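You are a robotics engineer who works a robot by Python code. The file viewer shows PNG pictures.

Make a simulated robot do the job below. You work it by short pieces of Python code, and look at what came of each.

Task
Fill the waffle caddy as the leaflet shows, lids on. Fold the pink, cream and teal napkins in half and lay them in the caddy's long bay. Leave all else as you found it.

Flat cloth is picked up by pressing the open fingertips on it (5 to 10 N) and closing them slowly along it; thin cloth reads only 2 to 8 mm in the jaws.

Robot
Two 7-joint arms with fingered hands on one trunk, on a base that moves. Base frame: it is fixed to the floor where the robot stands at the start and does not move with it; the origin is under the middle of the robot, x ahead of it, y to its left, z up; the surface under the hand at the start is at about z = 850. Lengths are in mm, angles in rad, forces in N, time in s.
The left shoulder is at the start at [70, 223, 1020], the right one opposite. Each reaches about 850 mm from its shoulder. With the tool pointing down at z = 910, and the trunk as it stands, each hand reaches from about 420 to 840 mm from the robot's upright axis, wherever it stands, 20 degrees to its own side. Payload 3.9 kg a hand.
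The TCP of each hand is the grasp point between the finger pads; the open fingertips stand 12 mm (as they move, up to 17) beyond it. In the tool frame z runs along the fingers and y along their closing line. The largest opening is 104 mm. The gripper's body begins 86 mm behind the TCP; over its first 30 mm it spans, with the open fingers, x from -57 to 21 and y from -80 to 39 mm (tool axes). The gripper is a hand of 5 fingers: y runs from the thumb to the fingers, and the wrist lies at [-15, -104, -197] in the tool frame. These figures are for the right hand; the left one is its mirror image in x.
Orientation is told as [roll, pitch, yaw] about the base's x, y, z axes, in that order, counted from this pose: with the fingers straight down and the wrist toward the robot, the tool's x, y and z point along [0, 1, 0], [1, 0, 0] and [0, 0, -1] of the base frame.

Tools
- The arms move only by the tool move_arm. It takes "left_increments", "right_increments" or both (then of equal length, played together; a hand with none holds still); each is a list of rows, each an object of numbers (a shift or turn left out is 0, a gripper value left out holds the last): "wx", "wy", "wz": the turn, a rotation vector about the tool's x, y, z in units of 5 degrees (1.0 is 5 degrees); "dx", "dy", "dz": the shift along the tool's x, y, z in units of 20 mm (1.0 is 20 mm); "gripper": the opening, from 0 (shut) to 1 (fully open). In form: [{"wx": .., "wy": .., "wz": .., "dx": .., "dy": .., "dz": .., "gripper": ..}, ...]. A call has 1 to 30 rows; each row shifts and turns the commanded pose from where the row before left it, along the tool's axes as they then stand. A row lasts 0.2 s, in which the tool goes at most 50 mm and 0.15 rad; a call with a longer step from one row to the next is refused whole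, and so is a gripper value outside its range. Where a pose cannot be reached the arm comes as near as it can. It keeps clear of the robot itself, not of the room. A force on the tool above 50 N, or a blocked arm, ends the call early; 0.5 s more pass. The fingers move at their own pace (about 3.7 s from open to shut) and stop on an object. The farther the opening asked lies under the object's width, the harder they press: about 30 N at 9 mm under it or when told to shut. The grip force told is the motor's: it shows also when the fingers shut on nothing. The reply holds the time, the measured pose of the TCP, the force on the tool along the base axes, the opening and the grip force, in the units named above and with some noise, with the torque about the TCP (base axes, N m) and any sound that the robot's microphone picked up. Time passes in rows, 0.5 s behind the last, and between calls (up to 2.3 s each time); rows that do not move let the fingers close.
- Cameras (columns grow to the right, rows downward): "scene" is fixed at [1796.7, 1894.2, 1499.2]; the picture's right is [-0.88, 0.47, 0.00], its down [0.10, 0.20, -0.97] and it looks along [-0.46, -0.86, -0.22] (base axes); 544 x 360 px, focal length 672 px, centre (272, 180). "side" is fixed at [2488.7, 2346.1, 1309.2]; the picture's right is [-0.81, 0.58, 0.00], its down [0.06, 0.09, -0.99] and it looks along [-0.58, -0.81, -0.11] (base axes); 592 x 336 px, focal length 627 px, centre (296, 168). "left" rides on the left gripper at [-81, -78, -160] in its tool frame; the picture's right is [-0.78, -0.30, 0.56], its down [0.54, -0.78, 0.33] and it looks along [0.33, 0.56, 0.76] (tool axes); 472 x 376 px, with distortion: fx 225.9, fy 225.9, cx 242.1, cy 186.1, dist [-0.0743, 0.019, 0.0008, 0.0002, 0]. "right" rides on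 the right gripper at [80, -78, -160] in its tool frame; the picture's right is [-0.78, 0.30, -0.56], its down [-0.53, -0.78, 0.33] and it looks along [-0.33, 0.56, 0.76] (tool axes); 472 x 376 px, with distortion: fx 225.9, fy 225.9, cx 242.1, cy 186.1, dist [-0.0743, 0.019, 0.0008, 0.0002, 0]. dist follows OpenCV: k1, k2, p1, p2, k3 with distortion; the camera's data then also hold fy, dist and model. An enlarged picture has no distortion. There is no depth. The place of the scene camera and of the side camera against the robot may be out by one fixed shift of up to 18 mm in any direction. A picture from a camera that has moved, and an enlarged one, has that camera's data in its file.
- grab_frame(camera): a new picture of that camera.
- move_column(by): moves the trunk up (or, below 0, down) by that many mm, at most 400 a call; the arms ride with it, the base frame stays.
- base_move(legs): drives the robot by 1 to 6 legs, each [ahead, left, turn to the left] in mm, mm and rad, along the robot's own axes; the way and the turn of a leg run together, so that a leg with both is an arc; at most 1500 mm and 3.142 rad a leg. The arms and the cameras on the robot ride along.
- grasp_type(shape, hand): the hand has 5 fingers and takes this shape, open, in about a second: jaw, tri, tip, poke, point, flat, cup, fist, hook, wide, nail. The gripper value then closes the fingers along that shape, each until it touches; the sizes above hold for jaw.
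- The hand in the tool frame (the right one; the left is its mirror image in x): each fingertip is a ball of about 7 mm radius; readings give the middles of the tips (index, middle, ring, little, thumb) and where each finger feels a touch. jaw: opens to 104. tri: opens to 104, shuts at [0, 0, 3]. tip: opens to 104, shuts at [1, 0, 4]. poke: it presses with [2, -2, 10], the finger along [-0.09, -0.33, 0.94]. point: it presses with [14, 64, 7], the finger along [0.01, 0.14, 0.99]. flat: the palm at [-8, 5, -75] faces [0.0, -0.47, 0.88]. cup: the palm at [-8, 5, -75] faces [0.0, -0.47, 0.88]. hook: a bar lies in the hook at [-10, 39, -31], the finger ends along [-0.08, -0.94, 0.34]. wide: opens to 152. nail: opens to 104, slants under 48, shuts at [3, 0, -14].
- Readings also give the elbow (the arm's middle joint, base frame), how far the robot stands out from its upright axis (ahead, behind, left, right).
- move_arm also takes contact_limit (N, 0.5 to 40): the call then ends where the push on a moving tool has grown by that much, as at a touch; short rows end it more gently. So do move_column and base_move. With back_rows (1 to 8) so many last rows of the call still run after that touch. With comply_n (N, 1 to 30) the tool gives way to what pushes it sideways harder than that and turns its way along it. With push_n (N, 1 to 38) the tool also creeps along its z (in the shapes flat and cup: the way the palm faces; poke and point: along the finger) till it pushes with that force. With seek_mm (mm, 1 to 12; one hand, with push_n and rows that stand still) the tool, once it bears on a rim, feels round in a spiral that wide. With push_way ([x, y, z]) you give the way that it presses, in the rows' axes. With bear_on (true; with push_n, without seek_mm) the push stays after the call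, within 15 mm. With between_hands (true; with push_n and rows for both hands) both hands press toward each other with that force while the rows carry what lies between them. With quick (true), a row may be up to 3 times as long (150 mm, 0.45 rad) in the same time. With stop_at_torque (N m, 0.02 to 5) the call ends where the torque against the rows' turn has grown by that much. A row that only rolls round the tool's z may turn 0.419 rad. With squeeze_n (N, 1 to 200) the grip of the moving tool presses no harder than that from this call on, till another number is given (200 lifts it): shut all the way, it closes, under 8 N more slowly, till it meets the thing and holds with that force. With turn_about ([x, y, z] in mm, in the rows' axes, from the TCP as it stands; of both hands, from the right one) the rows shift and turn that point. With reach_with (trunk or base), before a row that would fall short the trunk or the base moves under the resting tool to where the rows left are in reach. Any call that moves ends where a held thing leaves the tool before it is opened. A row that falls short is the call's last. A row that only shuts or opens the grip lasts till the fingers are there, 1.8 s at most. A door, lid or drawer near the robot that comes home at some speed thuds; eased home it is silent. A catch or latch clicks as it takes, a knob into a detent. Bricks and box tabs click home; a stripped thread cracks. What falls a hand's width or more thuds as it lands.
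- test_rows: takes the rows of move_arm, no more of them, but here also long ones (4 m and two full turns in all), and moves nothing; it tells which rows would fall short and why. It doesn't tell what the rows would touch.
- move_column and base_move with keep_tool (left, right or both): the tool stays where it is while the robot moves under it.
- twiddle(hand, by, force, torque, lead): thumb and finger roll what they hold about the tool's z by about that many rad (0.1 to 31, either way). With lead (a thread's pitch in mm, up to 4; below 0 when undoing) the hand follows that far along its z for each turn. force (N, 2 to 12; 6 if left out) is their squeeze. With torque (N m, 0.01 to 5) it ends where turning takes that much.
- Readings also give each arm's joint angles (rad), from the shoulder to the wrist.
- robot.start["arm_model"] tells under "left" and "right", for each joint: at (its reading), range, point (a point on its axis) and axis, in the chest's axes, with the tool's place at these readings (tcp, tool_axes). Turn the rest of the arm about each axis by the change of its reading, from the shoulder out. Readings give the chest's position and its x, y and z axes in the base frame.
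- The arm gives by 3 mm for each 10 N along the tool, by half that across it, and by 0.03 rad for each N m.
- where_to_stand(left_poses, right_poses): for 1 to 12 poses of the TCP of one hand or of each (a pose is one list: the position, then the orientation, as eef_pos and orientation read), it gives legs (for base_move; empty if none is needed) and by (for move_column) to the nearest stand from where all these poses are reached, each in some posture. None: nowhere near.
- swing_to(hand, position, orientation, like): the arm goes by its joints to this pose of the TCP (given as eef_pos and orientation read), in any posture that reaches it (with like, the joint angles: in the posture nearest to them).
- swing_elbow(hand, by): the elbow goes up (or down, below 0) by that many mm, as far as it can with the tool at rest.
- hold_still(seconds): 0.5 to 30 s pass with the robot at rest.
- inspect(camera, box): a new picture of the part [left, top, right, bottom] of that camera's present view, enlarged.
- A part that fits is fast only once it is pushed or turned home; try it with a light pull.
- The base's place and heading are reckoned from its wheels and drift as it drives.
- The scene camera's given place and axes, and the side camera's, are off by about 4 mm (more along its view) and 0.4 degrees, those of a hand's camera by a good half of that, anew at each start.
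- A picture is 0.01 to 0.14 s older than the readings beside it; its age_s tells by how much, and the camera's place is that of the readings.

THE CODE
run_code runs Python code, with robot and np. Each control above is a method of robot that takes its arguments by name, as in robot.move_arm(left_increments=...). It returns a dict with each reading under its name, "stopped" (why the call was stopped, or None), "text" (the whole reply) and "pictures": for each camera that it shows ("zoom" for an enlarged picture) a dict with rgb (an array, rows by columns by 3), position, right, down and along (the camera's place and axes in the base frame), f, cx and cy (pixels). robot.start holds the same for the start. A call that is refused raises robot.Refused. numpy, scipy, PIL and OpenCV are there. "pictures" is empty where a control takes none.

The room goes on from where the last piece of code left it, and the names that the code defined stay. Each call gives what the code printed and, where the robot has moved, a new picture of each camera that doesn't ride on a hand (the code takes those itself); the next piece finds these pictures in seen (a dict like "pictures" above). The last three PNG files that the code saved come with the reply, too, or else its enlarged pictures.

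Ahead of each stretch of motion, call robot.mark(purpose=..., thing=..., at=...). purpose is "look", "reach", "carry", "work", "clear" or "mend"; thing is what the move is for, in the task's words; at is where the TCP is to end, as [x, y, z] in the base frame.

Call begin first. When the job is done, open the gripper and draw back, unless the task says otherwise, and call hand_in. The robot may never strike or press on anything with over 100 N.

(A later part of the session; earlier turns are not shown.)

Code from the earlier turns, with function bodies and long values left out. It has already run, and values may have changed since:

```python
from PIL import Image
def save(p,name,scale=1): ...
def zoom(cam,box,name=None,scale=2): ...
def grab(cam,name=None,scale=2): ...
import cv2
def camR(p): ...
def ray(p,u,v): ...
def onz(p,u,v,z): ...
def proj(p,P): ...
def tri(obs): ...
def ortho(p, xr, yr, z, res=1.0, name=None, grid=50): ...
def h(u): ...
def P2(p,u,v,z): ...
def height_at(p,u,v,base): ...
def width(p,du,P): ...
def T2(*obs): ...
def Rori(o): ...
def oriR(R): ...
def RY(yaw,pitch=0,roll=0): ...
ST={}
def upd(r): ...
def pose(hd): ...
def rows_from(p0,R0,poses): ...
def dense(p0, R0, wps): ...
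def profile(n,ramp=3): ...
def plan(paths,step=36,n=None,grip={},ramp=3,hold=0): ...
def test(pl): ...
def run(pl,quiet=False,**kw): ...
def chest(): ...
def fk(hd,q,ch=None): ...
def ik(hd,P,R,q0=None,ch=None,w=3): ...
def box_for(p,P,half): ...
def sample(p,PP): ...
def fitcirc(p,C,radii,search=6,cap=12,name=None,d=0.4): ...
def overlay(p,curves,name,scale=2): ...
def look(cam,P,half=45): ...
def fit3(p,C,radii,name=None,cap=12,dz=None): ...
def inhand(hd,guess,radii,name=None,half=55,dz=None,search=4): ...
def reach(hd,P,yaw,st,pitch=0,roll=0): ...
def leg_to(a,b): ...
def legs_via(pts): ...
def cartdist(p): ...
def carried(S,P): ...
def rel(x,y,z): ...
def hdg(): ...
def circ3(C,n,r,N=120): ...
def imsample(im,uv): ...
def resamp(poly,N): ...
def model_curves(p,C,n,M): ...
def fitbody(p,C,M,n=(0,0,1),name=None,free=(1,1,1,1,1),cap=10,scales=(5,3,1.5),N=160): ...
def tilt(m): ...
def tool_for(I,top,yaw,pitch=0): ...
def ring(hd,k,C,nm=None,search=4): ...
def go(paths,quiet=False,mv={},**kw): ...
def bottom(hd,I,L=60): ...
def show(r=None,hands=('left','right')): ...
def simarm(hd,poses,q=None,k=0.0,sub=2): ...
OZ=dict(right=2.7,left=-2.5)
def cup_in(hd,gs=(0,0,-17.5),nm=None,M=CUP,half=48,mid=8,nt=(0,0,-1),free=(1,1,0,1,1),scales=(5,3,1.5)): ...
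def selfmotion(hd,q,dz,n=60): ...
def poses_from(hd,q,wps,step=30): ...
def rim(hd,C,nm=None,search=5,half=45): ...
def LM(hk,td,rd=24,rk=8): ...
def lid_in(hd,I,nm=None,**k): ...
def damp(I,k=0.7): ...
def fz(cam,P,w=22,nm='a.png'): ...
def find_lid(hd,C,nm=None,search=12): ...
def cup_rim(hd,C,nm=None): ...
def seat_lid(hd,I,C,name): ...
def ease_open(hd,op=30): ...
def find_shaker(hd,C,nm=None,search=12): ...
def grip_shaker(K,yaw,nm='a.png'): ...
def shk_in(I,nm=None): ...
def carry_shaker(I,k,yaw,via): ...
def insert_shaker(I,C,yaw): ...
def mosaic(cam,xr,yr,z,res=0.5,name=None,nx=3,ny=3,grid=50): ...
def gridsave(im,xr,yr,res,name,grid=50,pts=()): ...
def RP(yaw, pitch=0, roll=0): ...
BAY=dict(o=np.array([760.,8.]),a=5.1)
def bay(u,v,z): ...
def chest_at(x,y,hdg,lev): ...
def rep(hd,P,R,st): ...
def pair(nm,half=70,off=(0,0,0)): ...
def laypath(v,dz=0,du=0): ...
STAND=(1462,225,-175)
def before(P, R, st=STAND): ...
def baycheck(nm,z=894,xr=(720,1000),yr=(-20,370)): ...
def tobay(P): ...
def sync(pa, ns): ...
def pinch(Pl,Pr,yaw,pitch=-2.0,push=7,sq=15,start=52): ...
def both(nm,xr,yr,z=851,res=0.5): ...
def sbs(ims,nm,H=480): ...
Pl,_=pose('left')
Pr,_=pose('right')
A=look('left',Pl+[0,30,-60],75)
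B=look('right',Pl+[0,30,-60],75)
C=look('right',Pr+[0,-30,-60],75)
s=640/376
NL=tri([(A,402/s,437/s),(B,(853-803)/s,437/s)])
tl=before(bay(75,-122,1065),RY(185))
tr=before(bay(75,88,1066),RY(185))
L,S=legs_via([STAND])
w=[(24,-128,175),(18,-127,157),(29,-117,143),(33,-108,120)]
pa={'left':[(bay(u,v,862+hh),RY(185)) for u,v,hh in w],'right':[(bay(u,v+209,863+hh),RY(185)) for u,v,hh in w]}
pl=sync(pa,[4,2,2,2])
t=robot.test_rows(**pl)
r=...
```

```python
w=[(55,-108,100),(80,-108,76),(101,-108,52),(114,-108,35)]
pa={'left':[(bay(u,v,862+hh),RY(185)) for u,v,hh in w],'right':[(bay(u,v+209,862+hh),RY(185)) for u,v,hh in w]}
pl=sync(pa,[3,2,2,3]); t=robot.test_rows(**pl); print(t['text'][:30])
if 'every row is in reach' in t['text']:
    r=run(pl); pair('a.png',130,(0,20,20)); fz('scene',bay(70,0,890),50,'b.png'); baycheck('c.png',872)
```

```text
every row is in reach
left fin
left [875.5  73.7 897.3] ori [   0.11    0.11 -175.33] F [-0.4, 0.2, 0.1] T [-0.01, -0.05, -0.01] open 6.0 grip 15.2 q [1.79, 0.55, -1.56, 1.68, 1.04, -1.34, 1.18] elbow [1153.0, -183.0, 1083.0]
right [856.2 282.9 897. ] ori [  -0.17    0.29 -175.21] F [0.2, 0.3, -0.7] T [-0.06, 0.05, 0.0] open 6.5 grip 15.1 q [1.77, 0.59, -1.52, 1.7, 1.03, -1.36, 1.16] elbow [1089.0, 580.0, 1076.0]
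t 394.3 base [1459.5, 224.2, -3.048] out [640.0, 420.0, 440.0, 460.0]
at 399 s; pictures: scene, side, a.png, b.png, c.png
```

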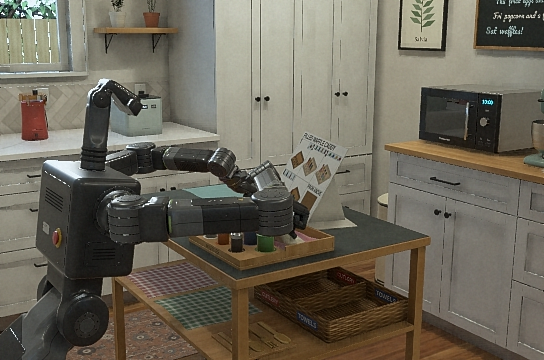

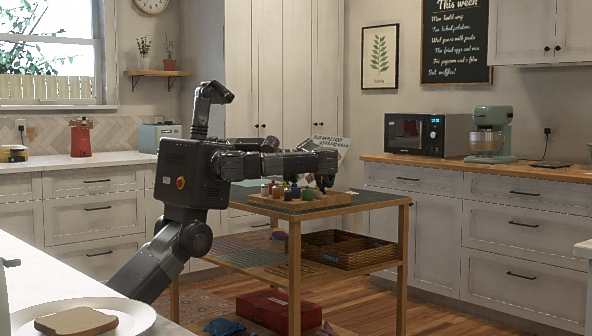

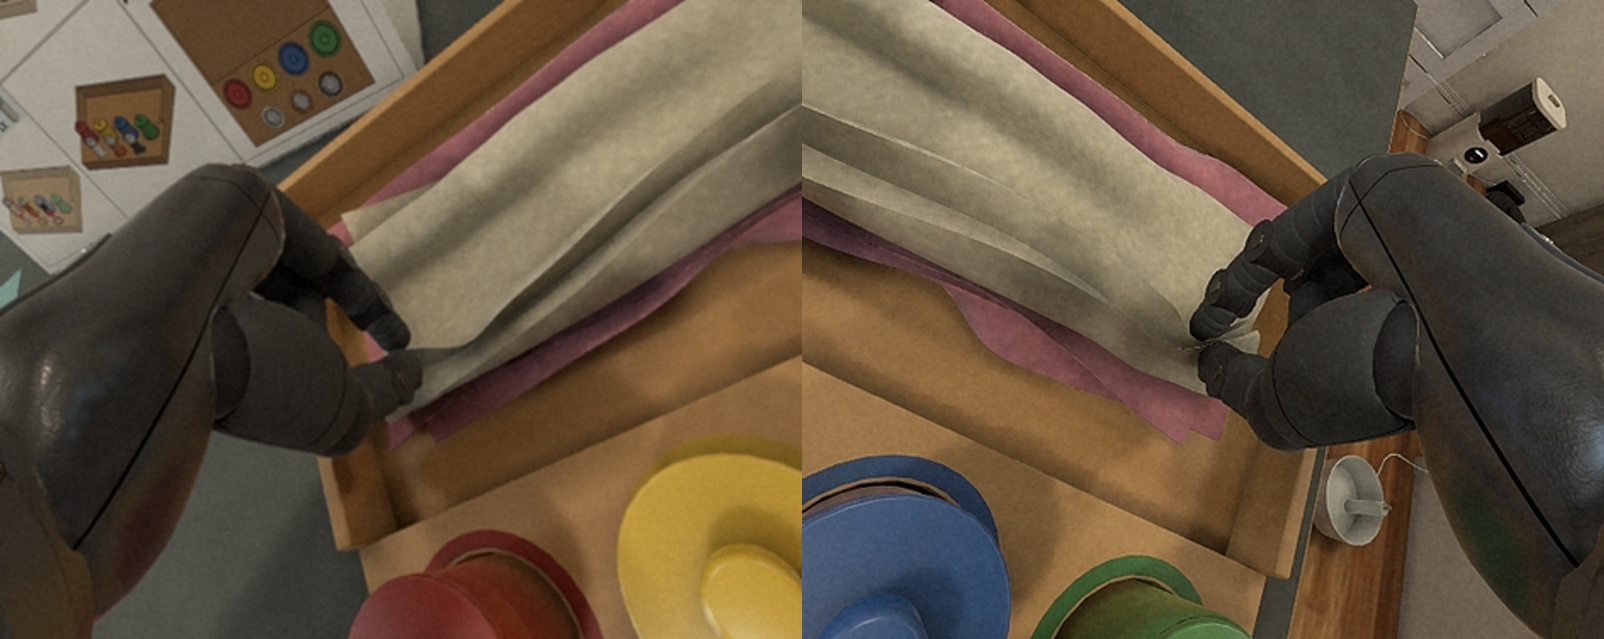

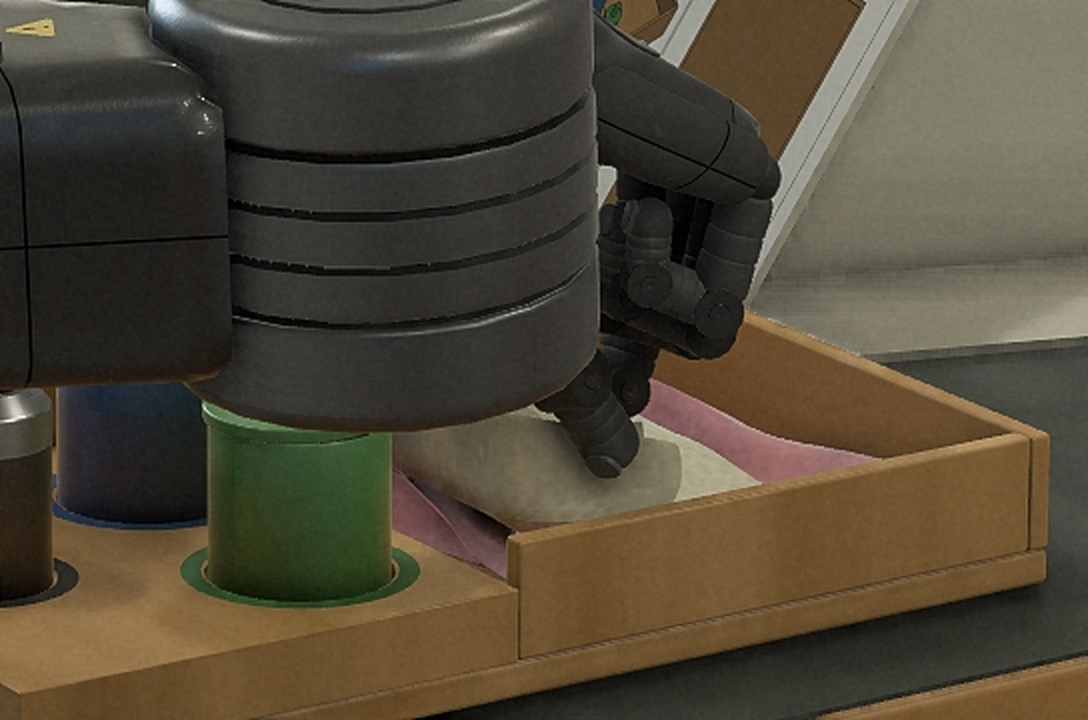

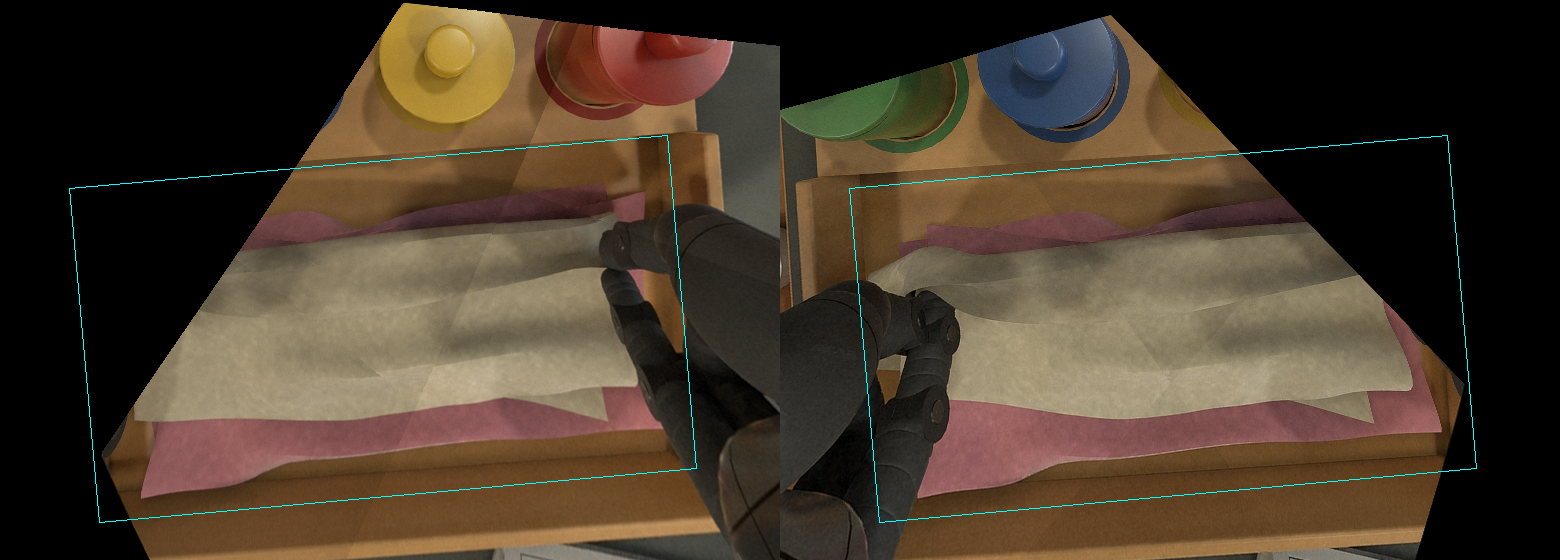

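```python
A=look('left',bay(95,40,885),80); B=look('right',bay(95,-50,885),80); save(A,'a.png',2); save(B,'b.png',2)
pair('c.png',45)
print(ST['left_fingertips'],ST['right_fingertips'])
```

```text
[[-2.5, 5.9, 2.8], [7.7, -1.7, -59.4], [24.5, -3.7, -64.3], [37.0, -5.6, -71.9], [-0.9, -7.7, 1.8]] [[3.4, 7.0, 3.5], [-7.8, -2.2, -57.6], [-25.3, -5.0, -66.0], [-37.0, -6.0, -69.7], [-0.3, -6.6, 1.8]]
at 405 s; pictures: a.png, b.png, c.png
```

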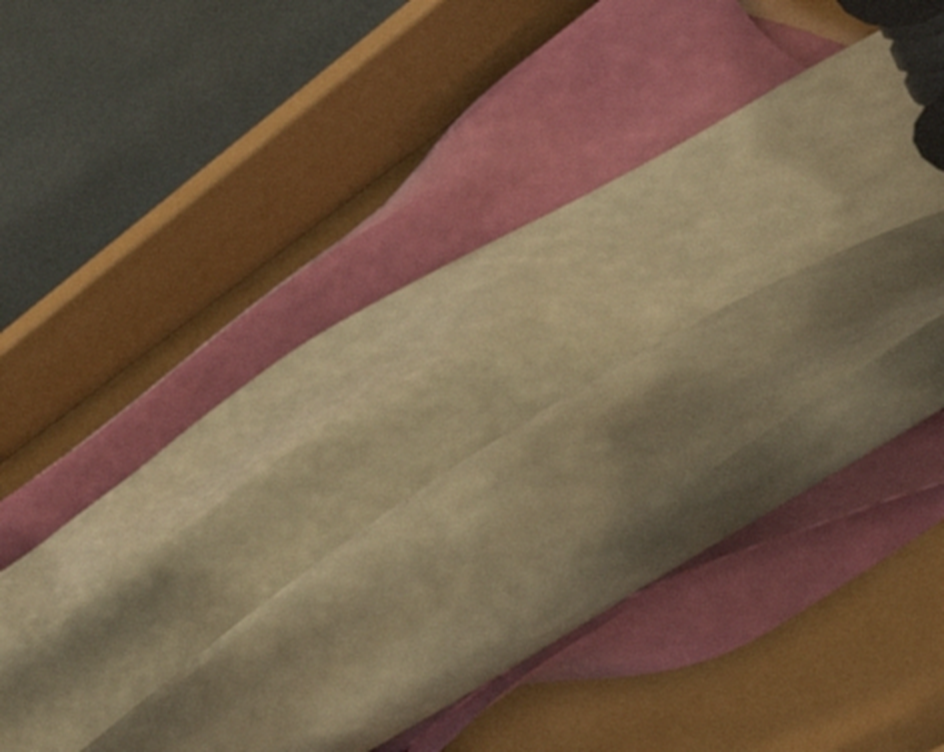

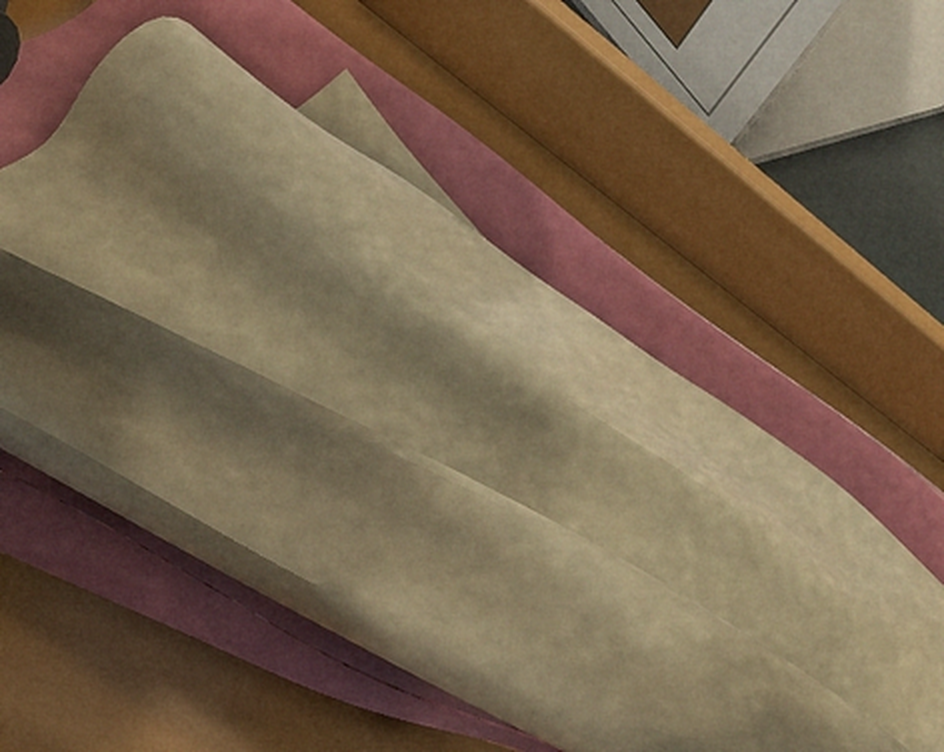

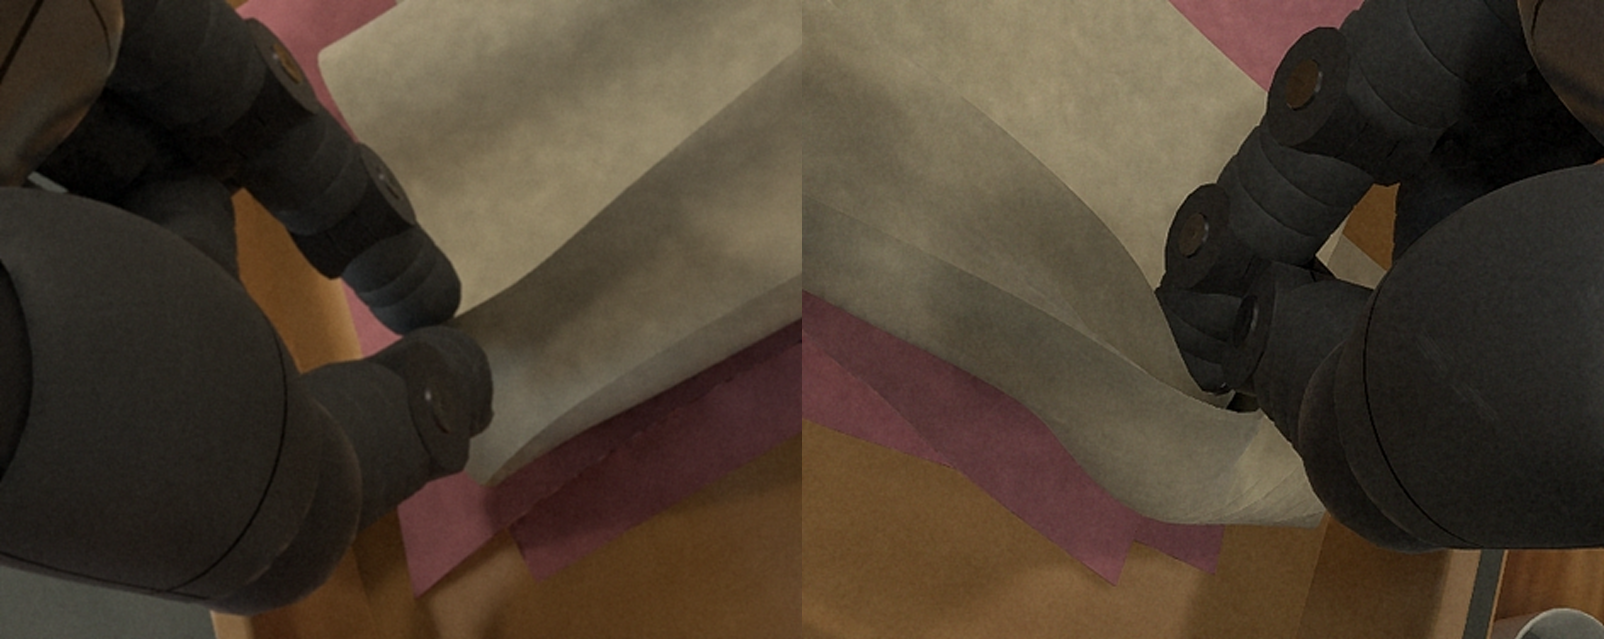

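```python
Pr,_=pose('right'); Pl,_=pose('left')
save(look('right',Pr,28),'a.png',2); fz('scene',Pr+[0,0,0],22,'b.png'); save(look('left',Pr+[-10,0,-10],45),'c.png',2)
r=robot.test_rows(right_increments=[dict()]); print(r['text'])
```

```text
every row is in reach
right fingertips at the last pose, as now bent (base frame): [[866.0, 278.0, 900.0], [858.0, 291.0, 955.0], [859.0, 308.0, 963.0], [859.0, 320.0, 967.0], [849.0, 286.0, 900.0]]
at 410 s; pictures: scene, side, a.png, b.png, c.png
```

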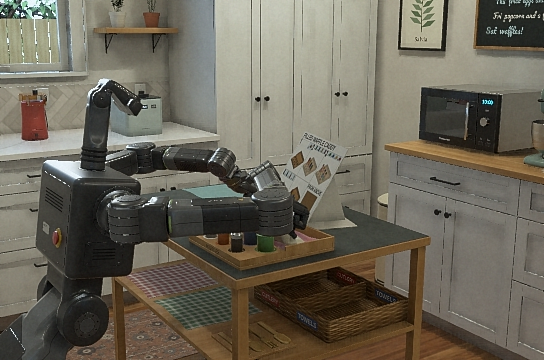

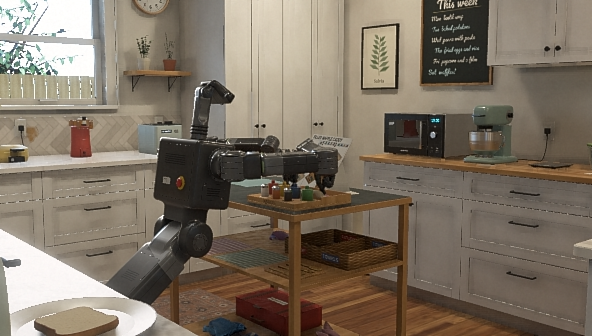

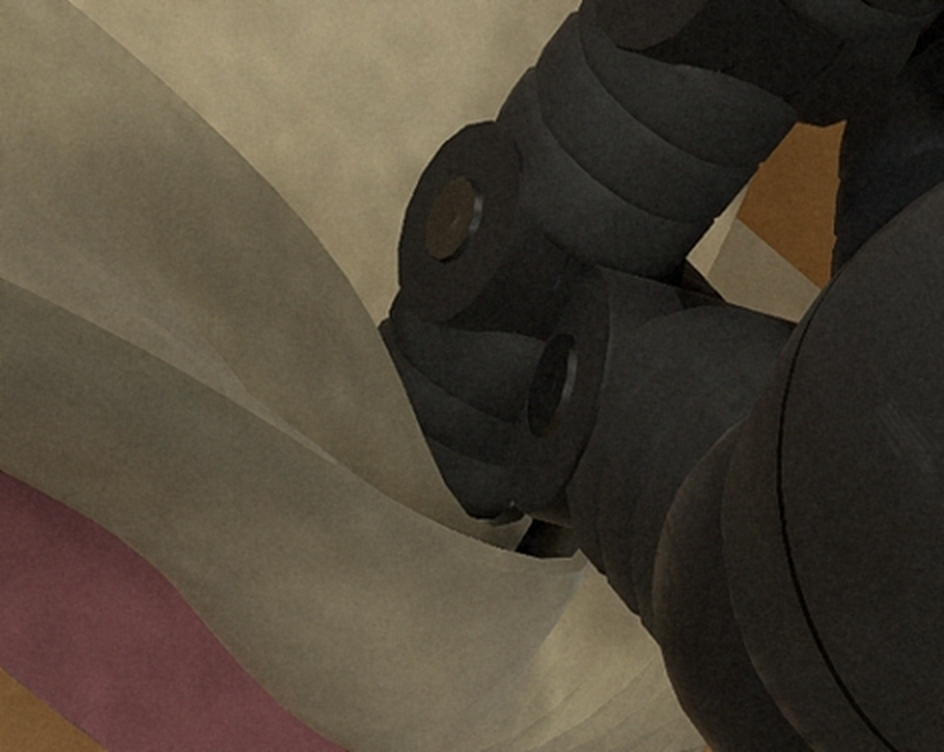

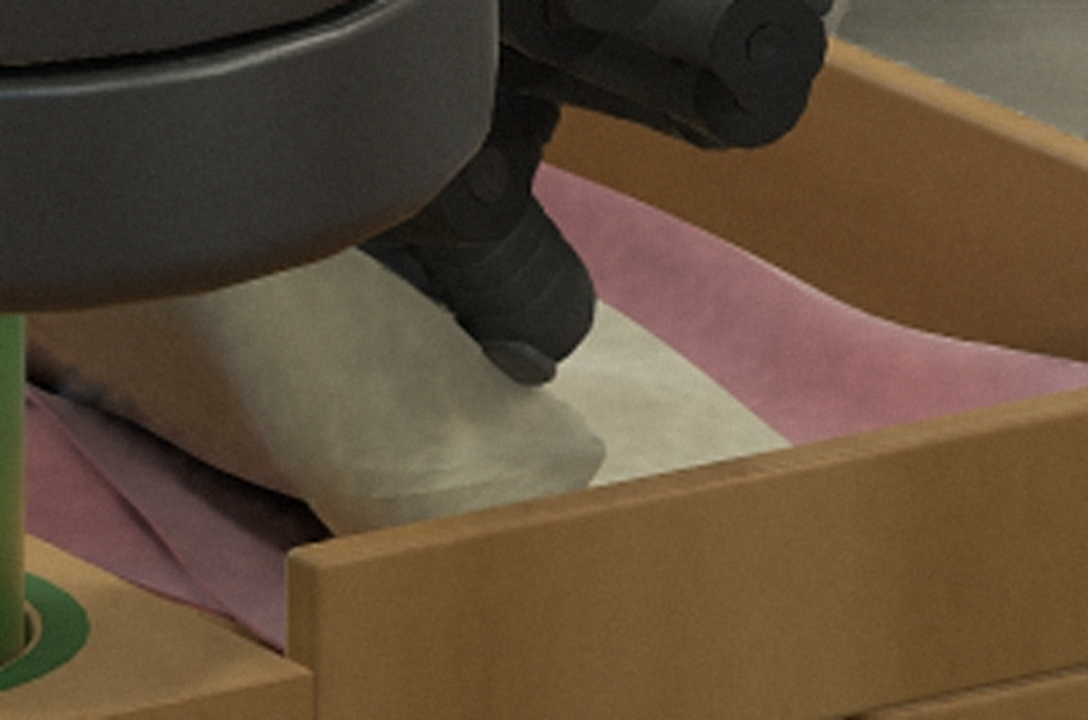

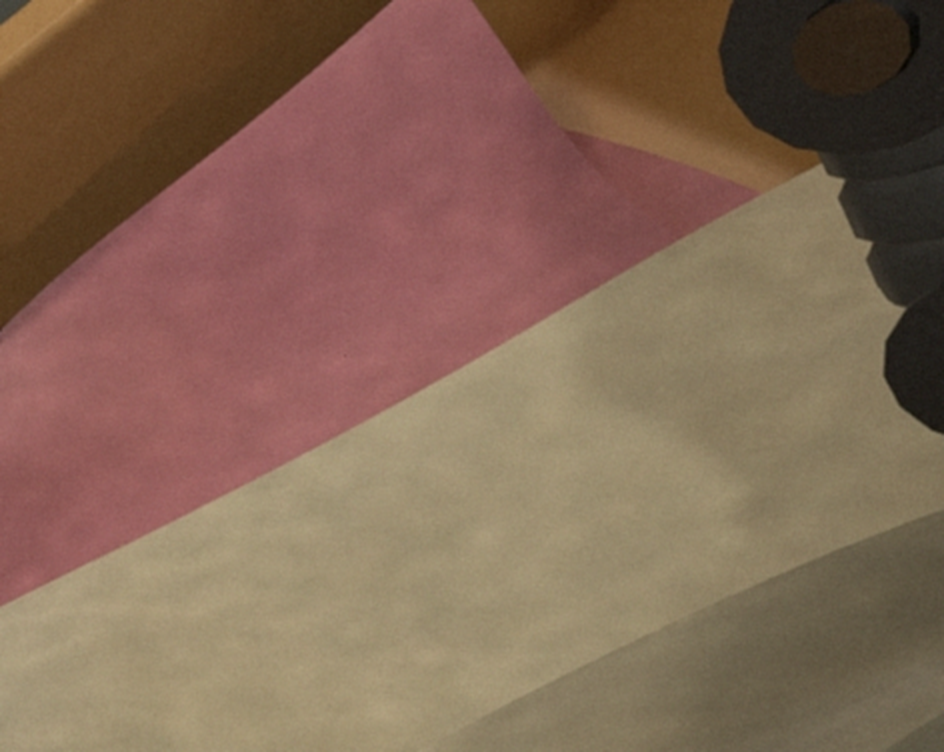

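```python
robot.mark(purpose='mend',thing='cream napkin',at=bay(135,-3,892).tolist())
pa={'left':[(bay(118,-108,896),RP(185,4)),(bay(128,-109,894),RP(185,10)),(bay(139,-109,891),RP(185,15))],
    'right':[(bay(116,101,896),RP(185,4),20),(bay(130,101,892),RP(185,10),20),(bay(146,101,890),RP(185,15),20)]}
pl=sync(pa,[3,2,3]); t=robot.test_rows(**pl); print(t['text'][:30])
if 'every row is in reach' in t['text']:
    r=run(pl,contact_limit=5); print(ST['left_fingertips'],ST['right_fingertips']); pair('a.png',130,(0,40,20)); fz('scene',bay(70,0,890),50,'b.png'); baycheck('c.png',872)
```

```text
every row is in reach
left fin
left [900.1  75.1 891.1] ori [  -0.29   14.73 -174.92] F [-0.8, 0.6, 0.5] T [-0.04, -0.13, 0.0] open 5.7 grip 14.9 q [1.79, 0.5, -1.52, 1.55, 1.29, -1.46, 1.05] elbow [1145.0, -171.0, 1083.0]
right [889.8 285.  890.5] ori [   0.     14.61 -174.69] F [0.0, -0.1, -0.8] T [-0.06, 0.05, 0.01] open 12.5 grip 0.2 q [1.76, 0.56, -1.48, 1.61, 1.27, -1.48, 1.05] elbow [1085.0, 570.0, 1076.0]
t 412.1 base [1459.5, 224.2, -3.048] out [630.0, 420.0, 430.0, 450.0]
[[-2.5, 5.9, 2.8], [7.7, -1.7, -59.4], [24.5, -3.7, -64.3], [37.0, -5.6, -71.9], [-0.9, -7.7, 1.8]] [[4.9, -6.4, -4.1], [-9.0, -4.1, -47.4], [-25.4, -7.0, -56.7], [-37.2, -8.2, -61.8], [-6.7, 2.9, -4.8]]
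at 417 s; pictures: scene, side, a.png, b.png, c.png
```

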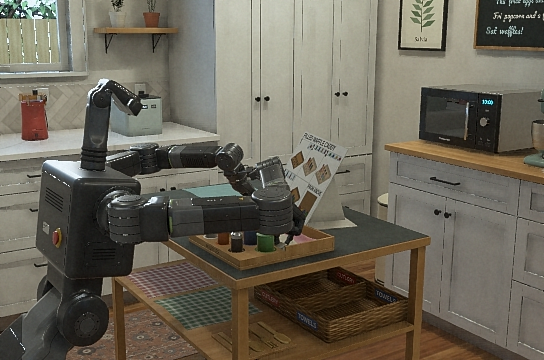

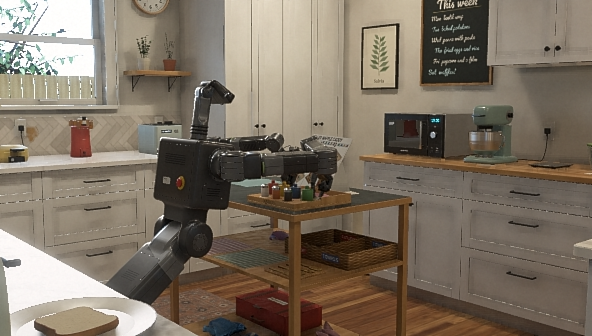

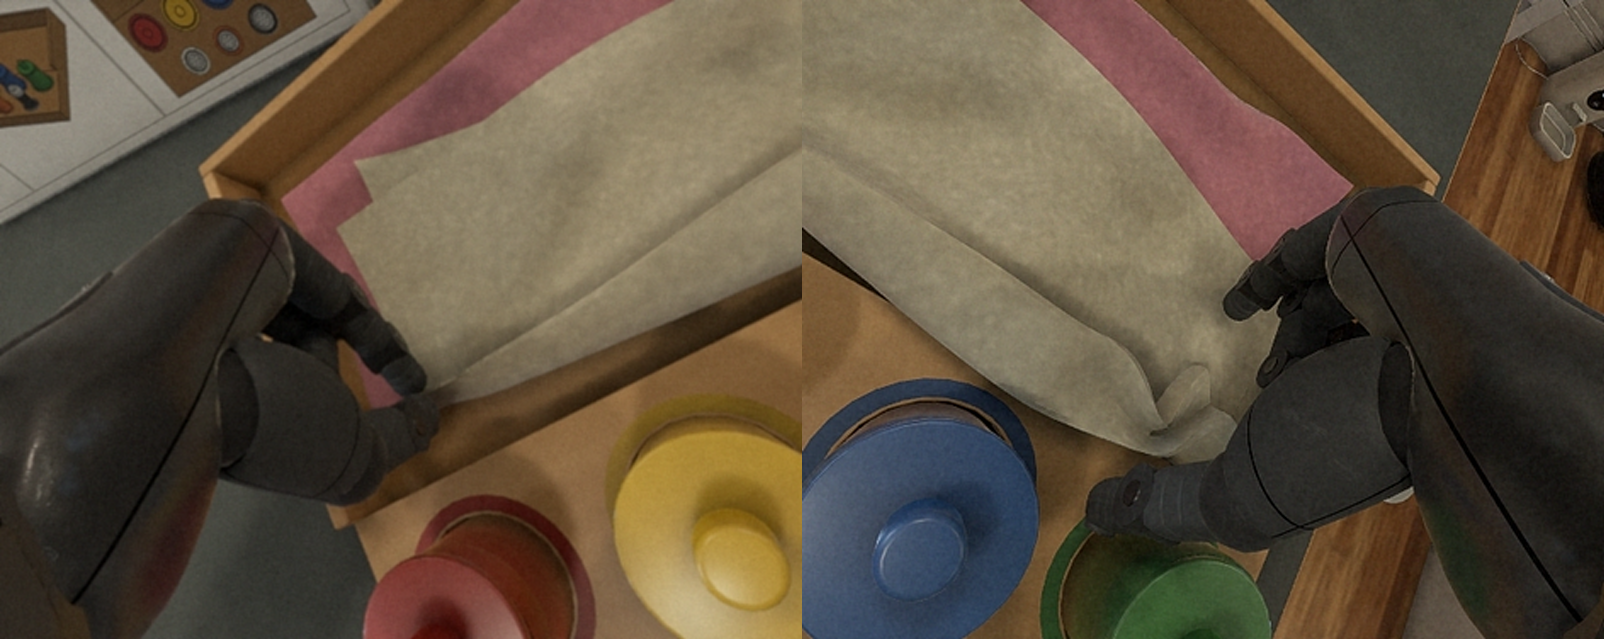

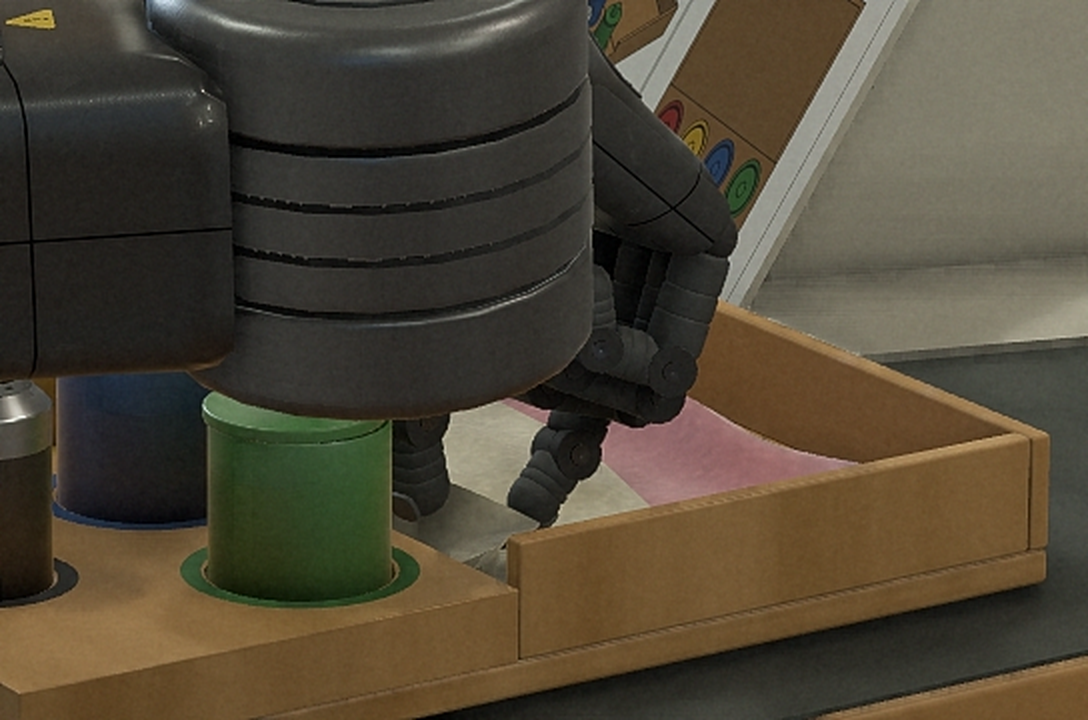

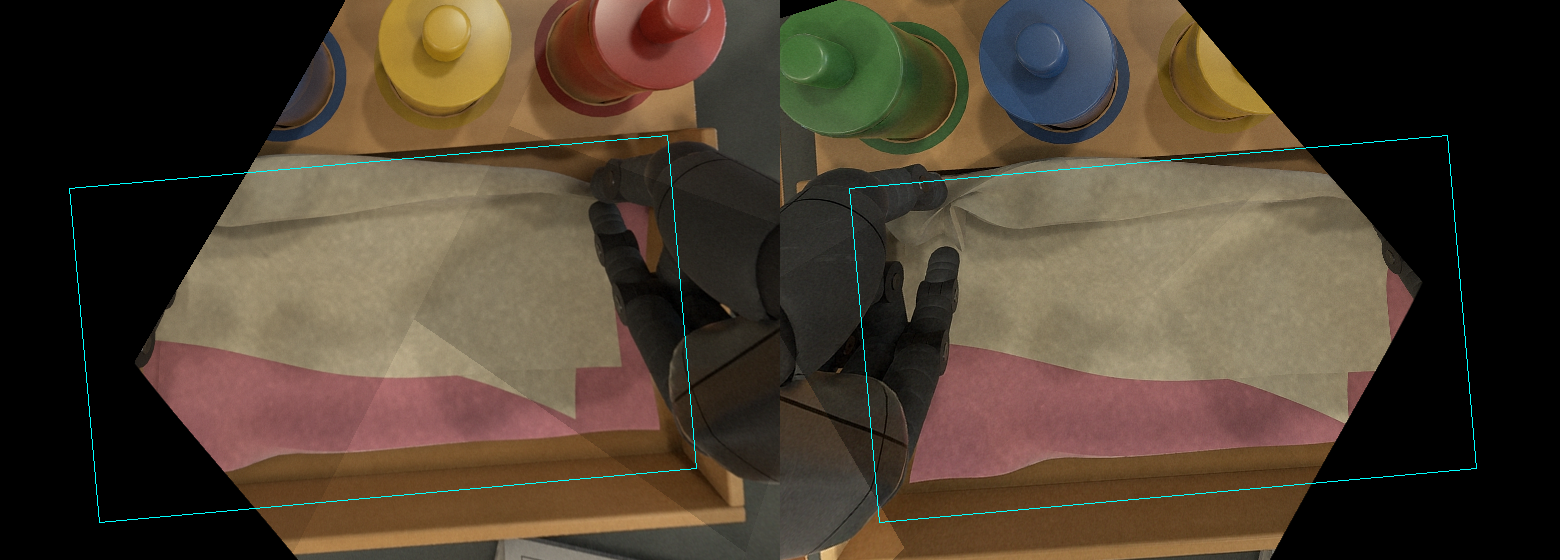

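```python
r=upd(robot.hold_still(seconds=0.5)); show(r); print(ST['left_fingertips'],ST['right_fingertips'])
Pr,_=pose('right')
save(look('right',bay(145,85,885),55),'a.png',2); save(look('left',bay(135,70,885),70),'b.png',2); fz('side',bay(160,110,900),22,'c.png')
```

```text
left_mean force : [-0.78, 0.32, 0.45]
   right_mean force : [0.16, 0.01, -0.59]
left [900.2  75.1 891.1] ori [  -0.29   14.73 -174.92] F [-0.8, 0.2, 0.5] T [-0.04, -0.12, 0.0] open 5.7 grip 15.0 q [1.79, 0.5, -1.52, 1.55, 1.29, -1.46, 1.05] elbow [1145.0, -171.0, 1083.0]
right [889.6 285.  890.5] ori [   0.     14.5  -174.58] F [0.1, 0.1, -0.6] T [-0.04, 0.03, -0.01] open 21.8 grip 0.0 q [1.76, 0.56, -1.48, 1.61, 1.27, -1.48, 1.05] elbow [1085.0, 570.0, 1076.0]
t 420.2 base [1459.5, 224.2, -3.048] out [630.0, 420.0, 430.0, 450.0]
[[-1.7, 6.4, 2.8], [7.7, -1.7, -59.4], [24.5, -3.7, -64.3], [37.0, -5.6, -71.9], [-0.9, -7.7, 1.8]] [[0.1, 16.5, 4.0], [-8.6, -4.2, -47.2], [-25.4, -7.0, -56.7], [-37.2, -8.2, -61.8], [0.6, -18.4, 3.2]]
at 423 s; pictures: scene, side, a.png, b.png, c.png
```

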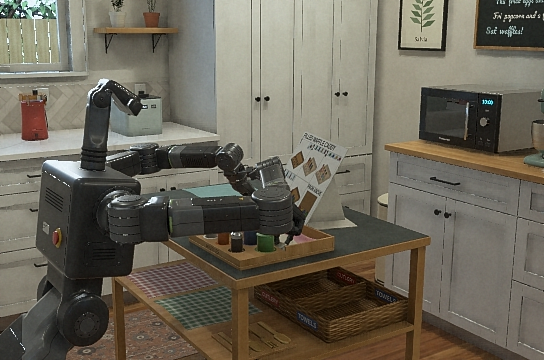

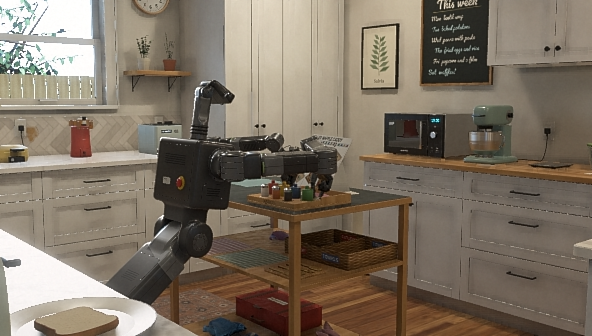

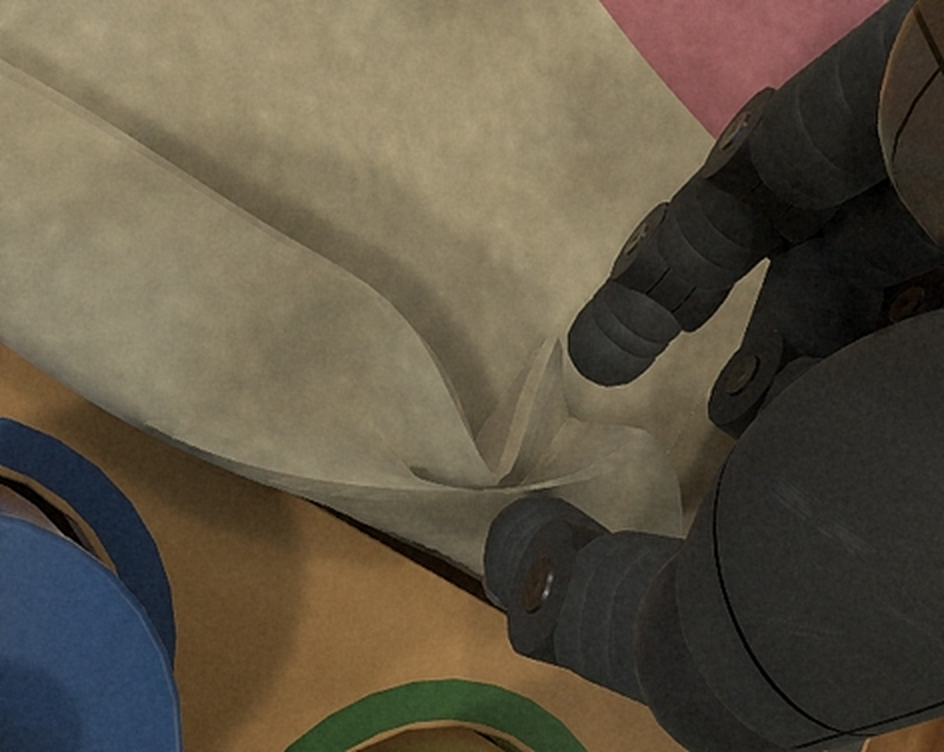

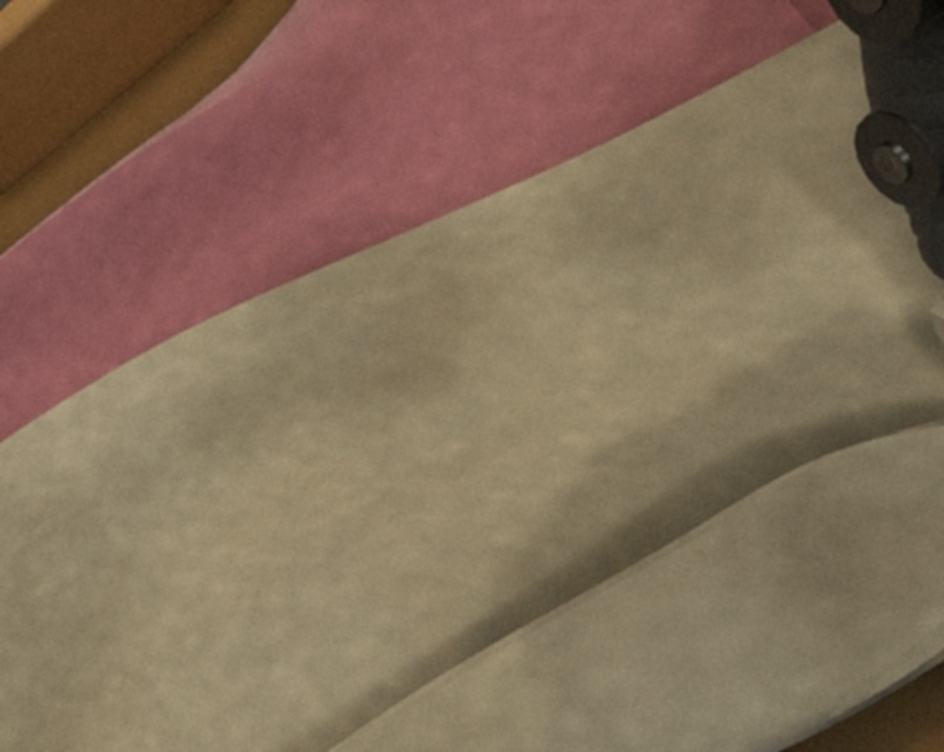

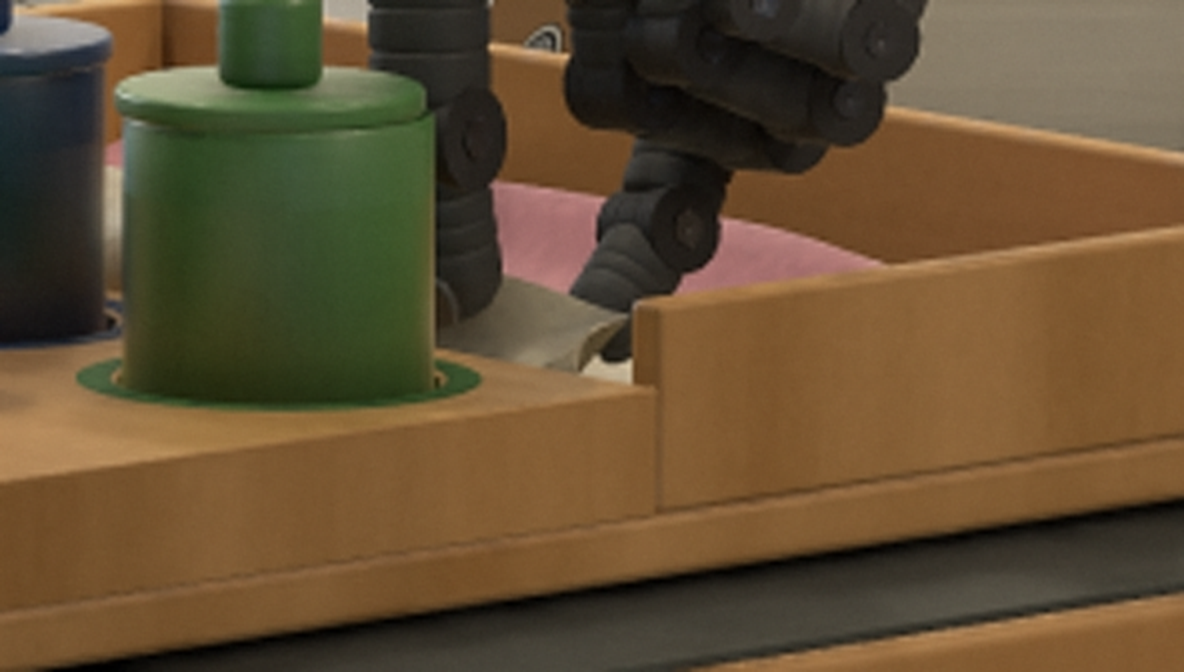

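```python
robot.mark(purpose='mend',thing='cream napkin',at=bay(112,114,878).tolist())
r=go({'right':[(bay(140,103,925),RP(185,10)),(bay(116,116,945),RP(185,0.7))]},step=18,grip={'right':32})
def bayimg(cam,nm,ur=(-10,190),vr=(-165,165),z=868,res=0.33):
    # picture of the bay in its own axes: deck at the top, +v (green cup) at the left
    p=grab(cam); H,W=p['rgb'].shape[:2]
    us=np.arange(ur[1],ur[0],-res); vs=np.arange(vr[1],vr[0],-res); U,V=np.meshgrid(us,vs,indexing='ij')
    a=np.radians(BAY['a']); o=np.array(BAY['o'])
    PP=np.stack([o[0]+(U.ravel()+6.5)*np.cos(a)-(156.5+V.ravel())*np.sin(a),o[1]+(U.ravel()+6.5)*np.sin(a)+(156.5+V.ravel())*np.cos(a),np.full(U.size,z+OZ[cam])],1)
    def samp(q):
        uv=proj(q,PP).astype(np.float32); return cv2.remap(np.asarray(q['rgb']).astype(np.uint8),uv[:,0].reshape(U.shape),uv[:,1].reshape(U.shape),cv2.INTER_CUBIC),uv
    out,uv0=samp(p)
    for i in range(3):
        for j in range(3):
            bx=[int(i*W/3),int(j*H/3),int((i+1)*W/3),int((j+1)*H/3)]
            m=((uv0[:,0]>=bx[0]-.5)&(uv0[:,0]<bx[2]+.5)&(uv0[:,1]>=bx[1]-.5)&(uv0[:,1]<bx[3]+.5))
            if m.sum()<300: continue
            zz=zoom(cam,[max(0,bx[0]-8),max(0,bx[1]-8),min(W,bx[2]+8),min(H,bx[3]+8)]); im,uv=samp(zz)
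            m&=(uv[:,0]>1)&(uv[:,0]<W-2)&(uv[:,1]>1)&(uv[:,1]<H-2); m=m.reshape(U.shape); out[m]=im[m]
    out=np.ascontiguousarray(out)
    for u in (0,50,100,150,167.5):
        y=int((ur[1]-u)/res); cv2.line(out,(0,y),(12,y),(0,255,255),1); cv2.putText(out,str(int(u)),(14,y+4),0,0.4,(0,255,255),1)
        for v in (-150,-100,-50,0,50,100,150):
            x=int((vr[1]-v)/res); cv2.drawMarker(out,(x,y),(0,255,255),cv2.MARKER_CROSS,7,1)
    for v in (-150,-100,-50,0,50,100,150): cv2.putText(out,str(v),(int((vr[1]-v)/res)-12,12),0,0.4,(0,255,255),1)
    if nm: Image.fromarray(out).save(nm)
    return out
bayimg('right','a.png'); bayimg('left','b.png'); save(look('right',bay(125,100,875),60),'c.png',2)
```

```text
right [857.6 297.5 944.8] ori [  -0.11    1.03 -175.21] F [0.3, 0.0, -0.7] T [-0.03, 0.08, -0.03] open 32.2 grip 0.0 q [1.85, 0.62, -1.48, 1.68, 1.13, -1.42, 1.08] elbow [1094.0, 588.0, 1097.0]
t 424.7 base [1459.5, 224.2, -3.048] out [640.0, 420.0, 430.0, 460.0]
at 429 s; pictures: scene, side, a.png, b.png, c.png
```

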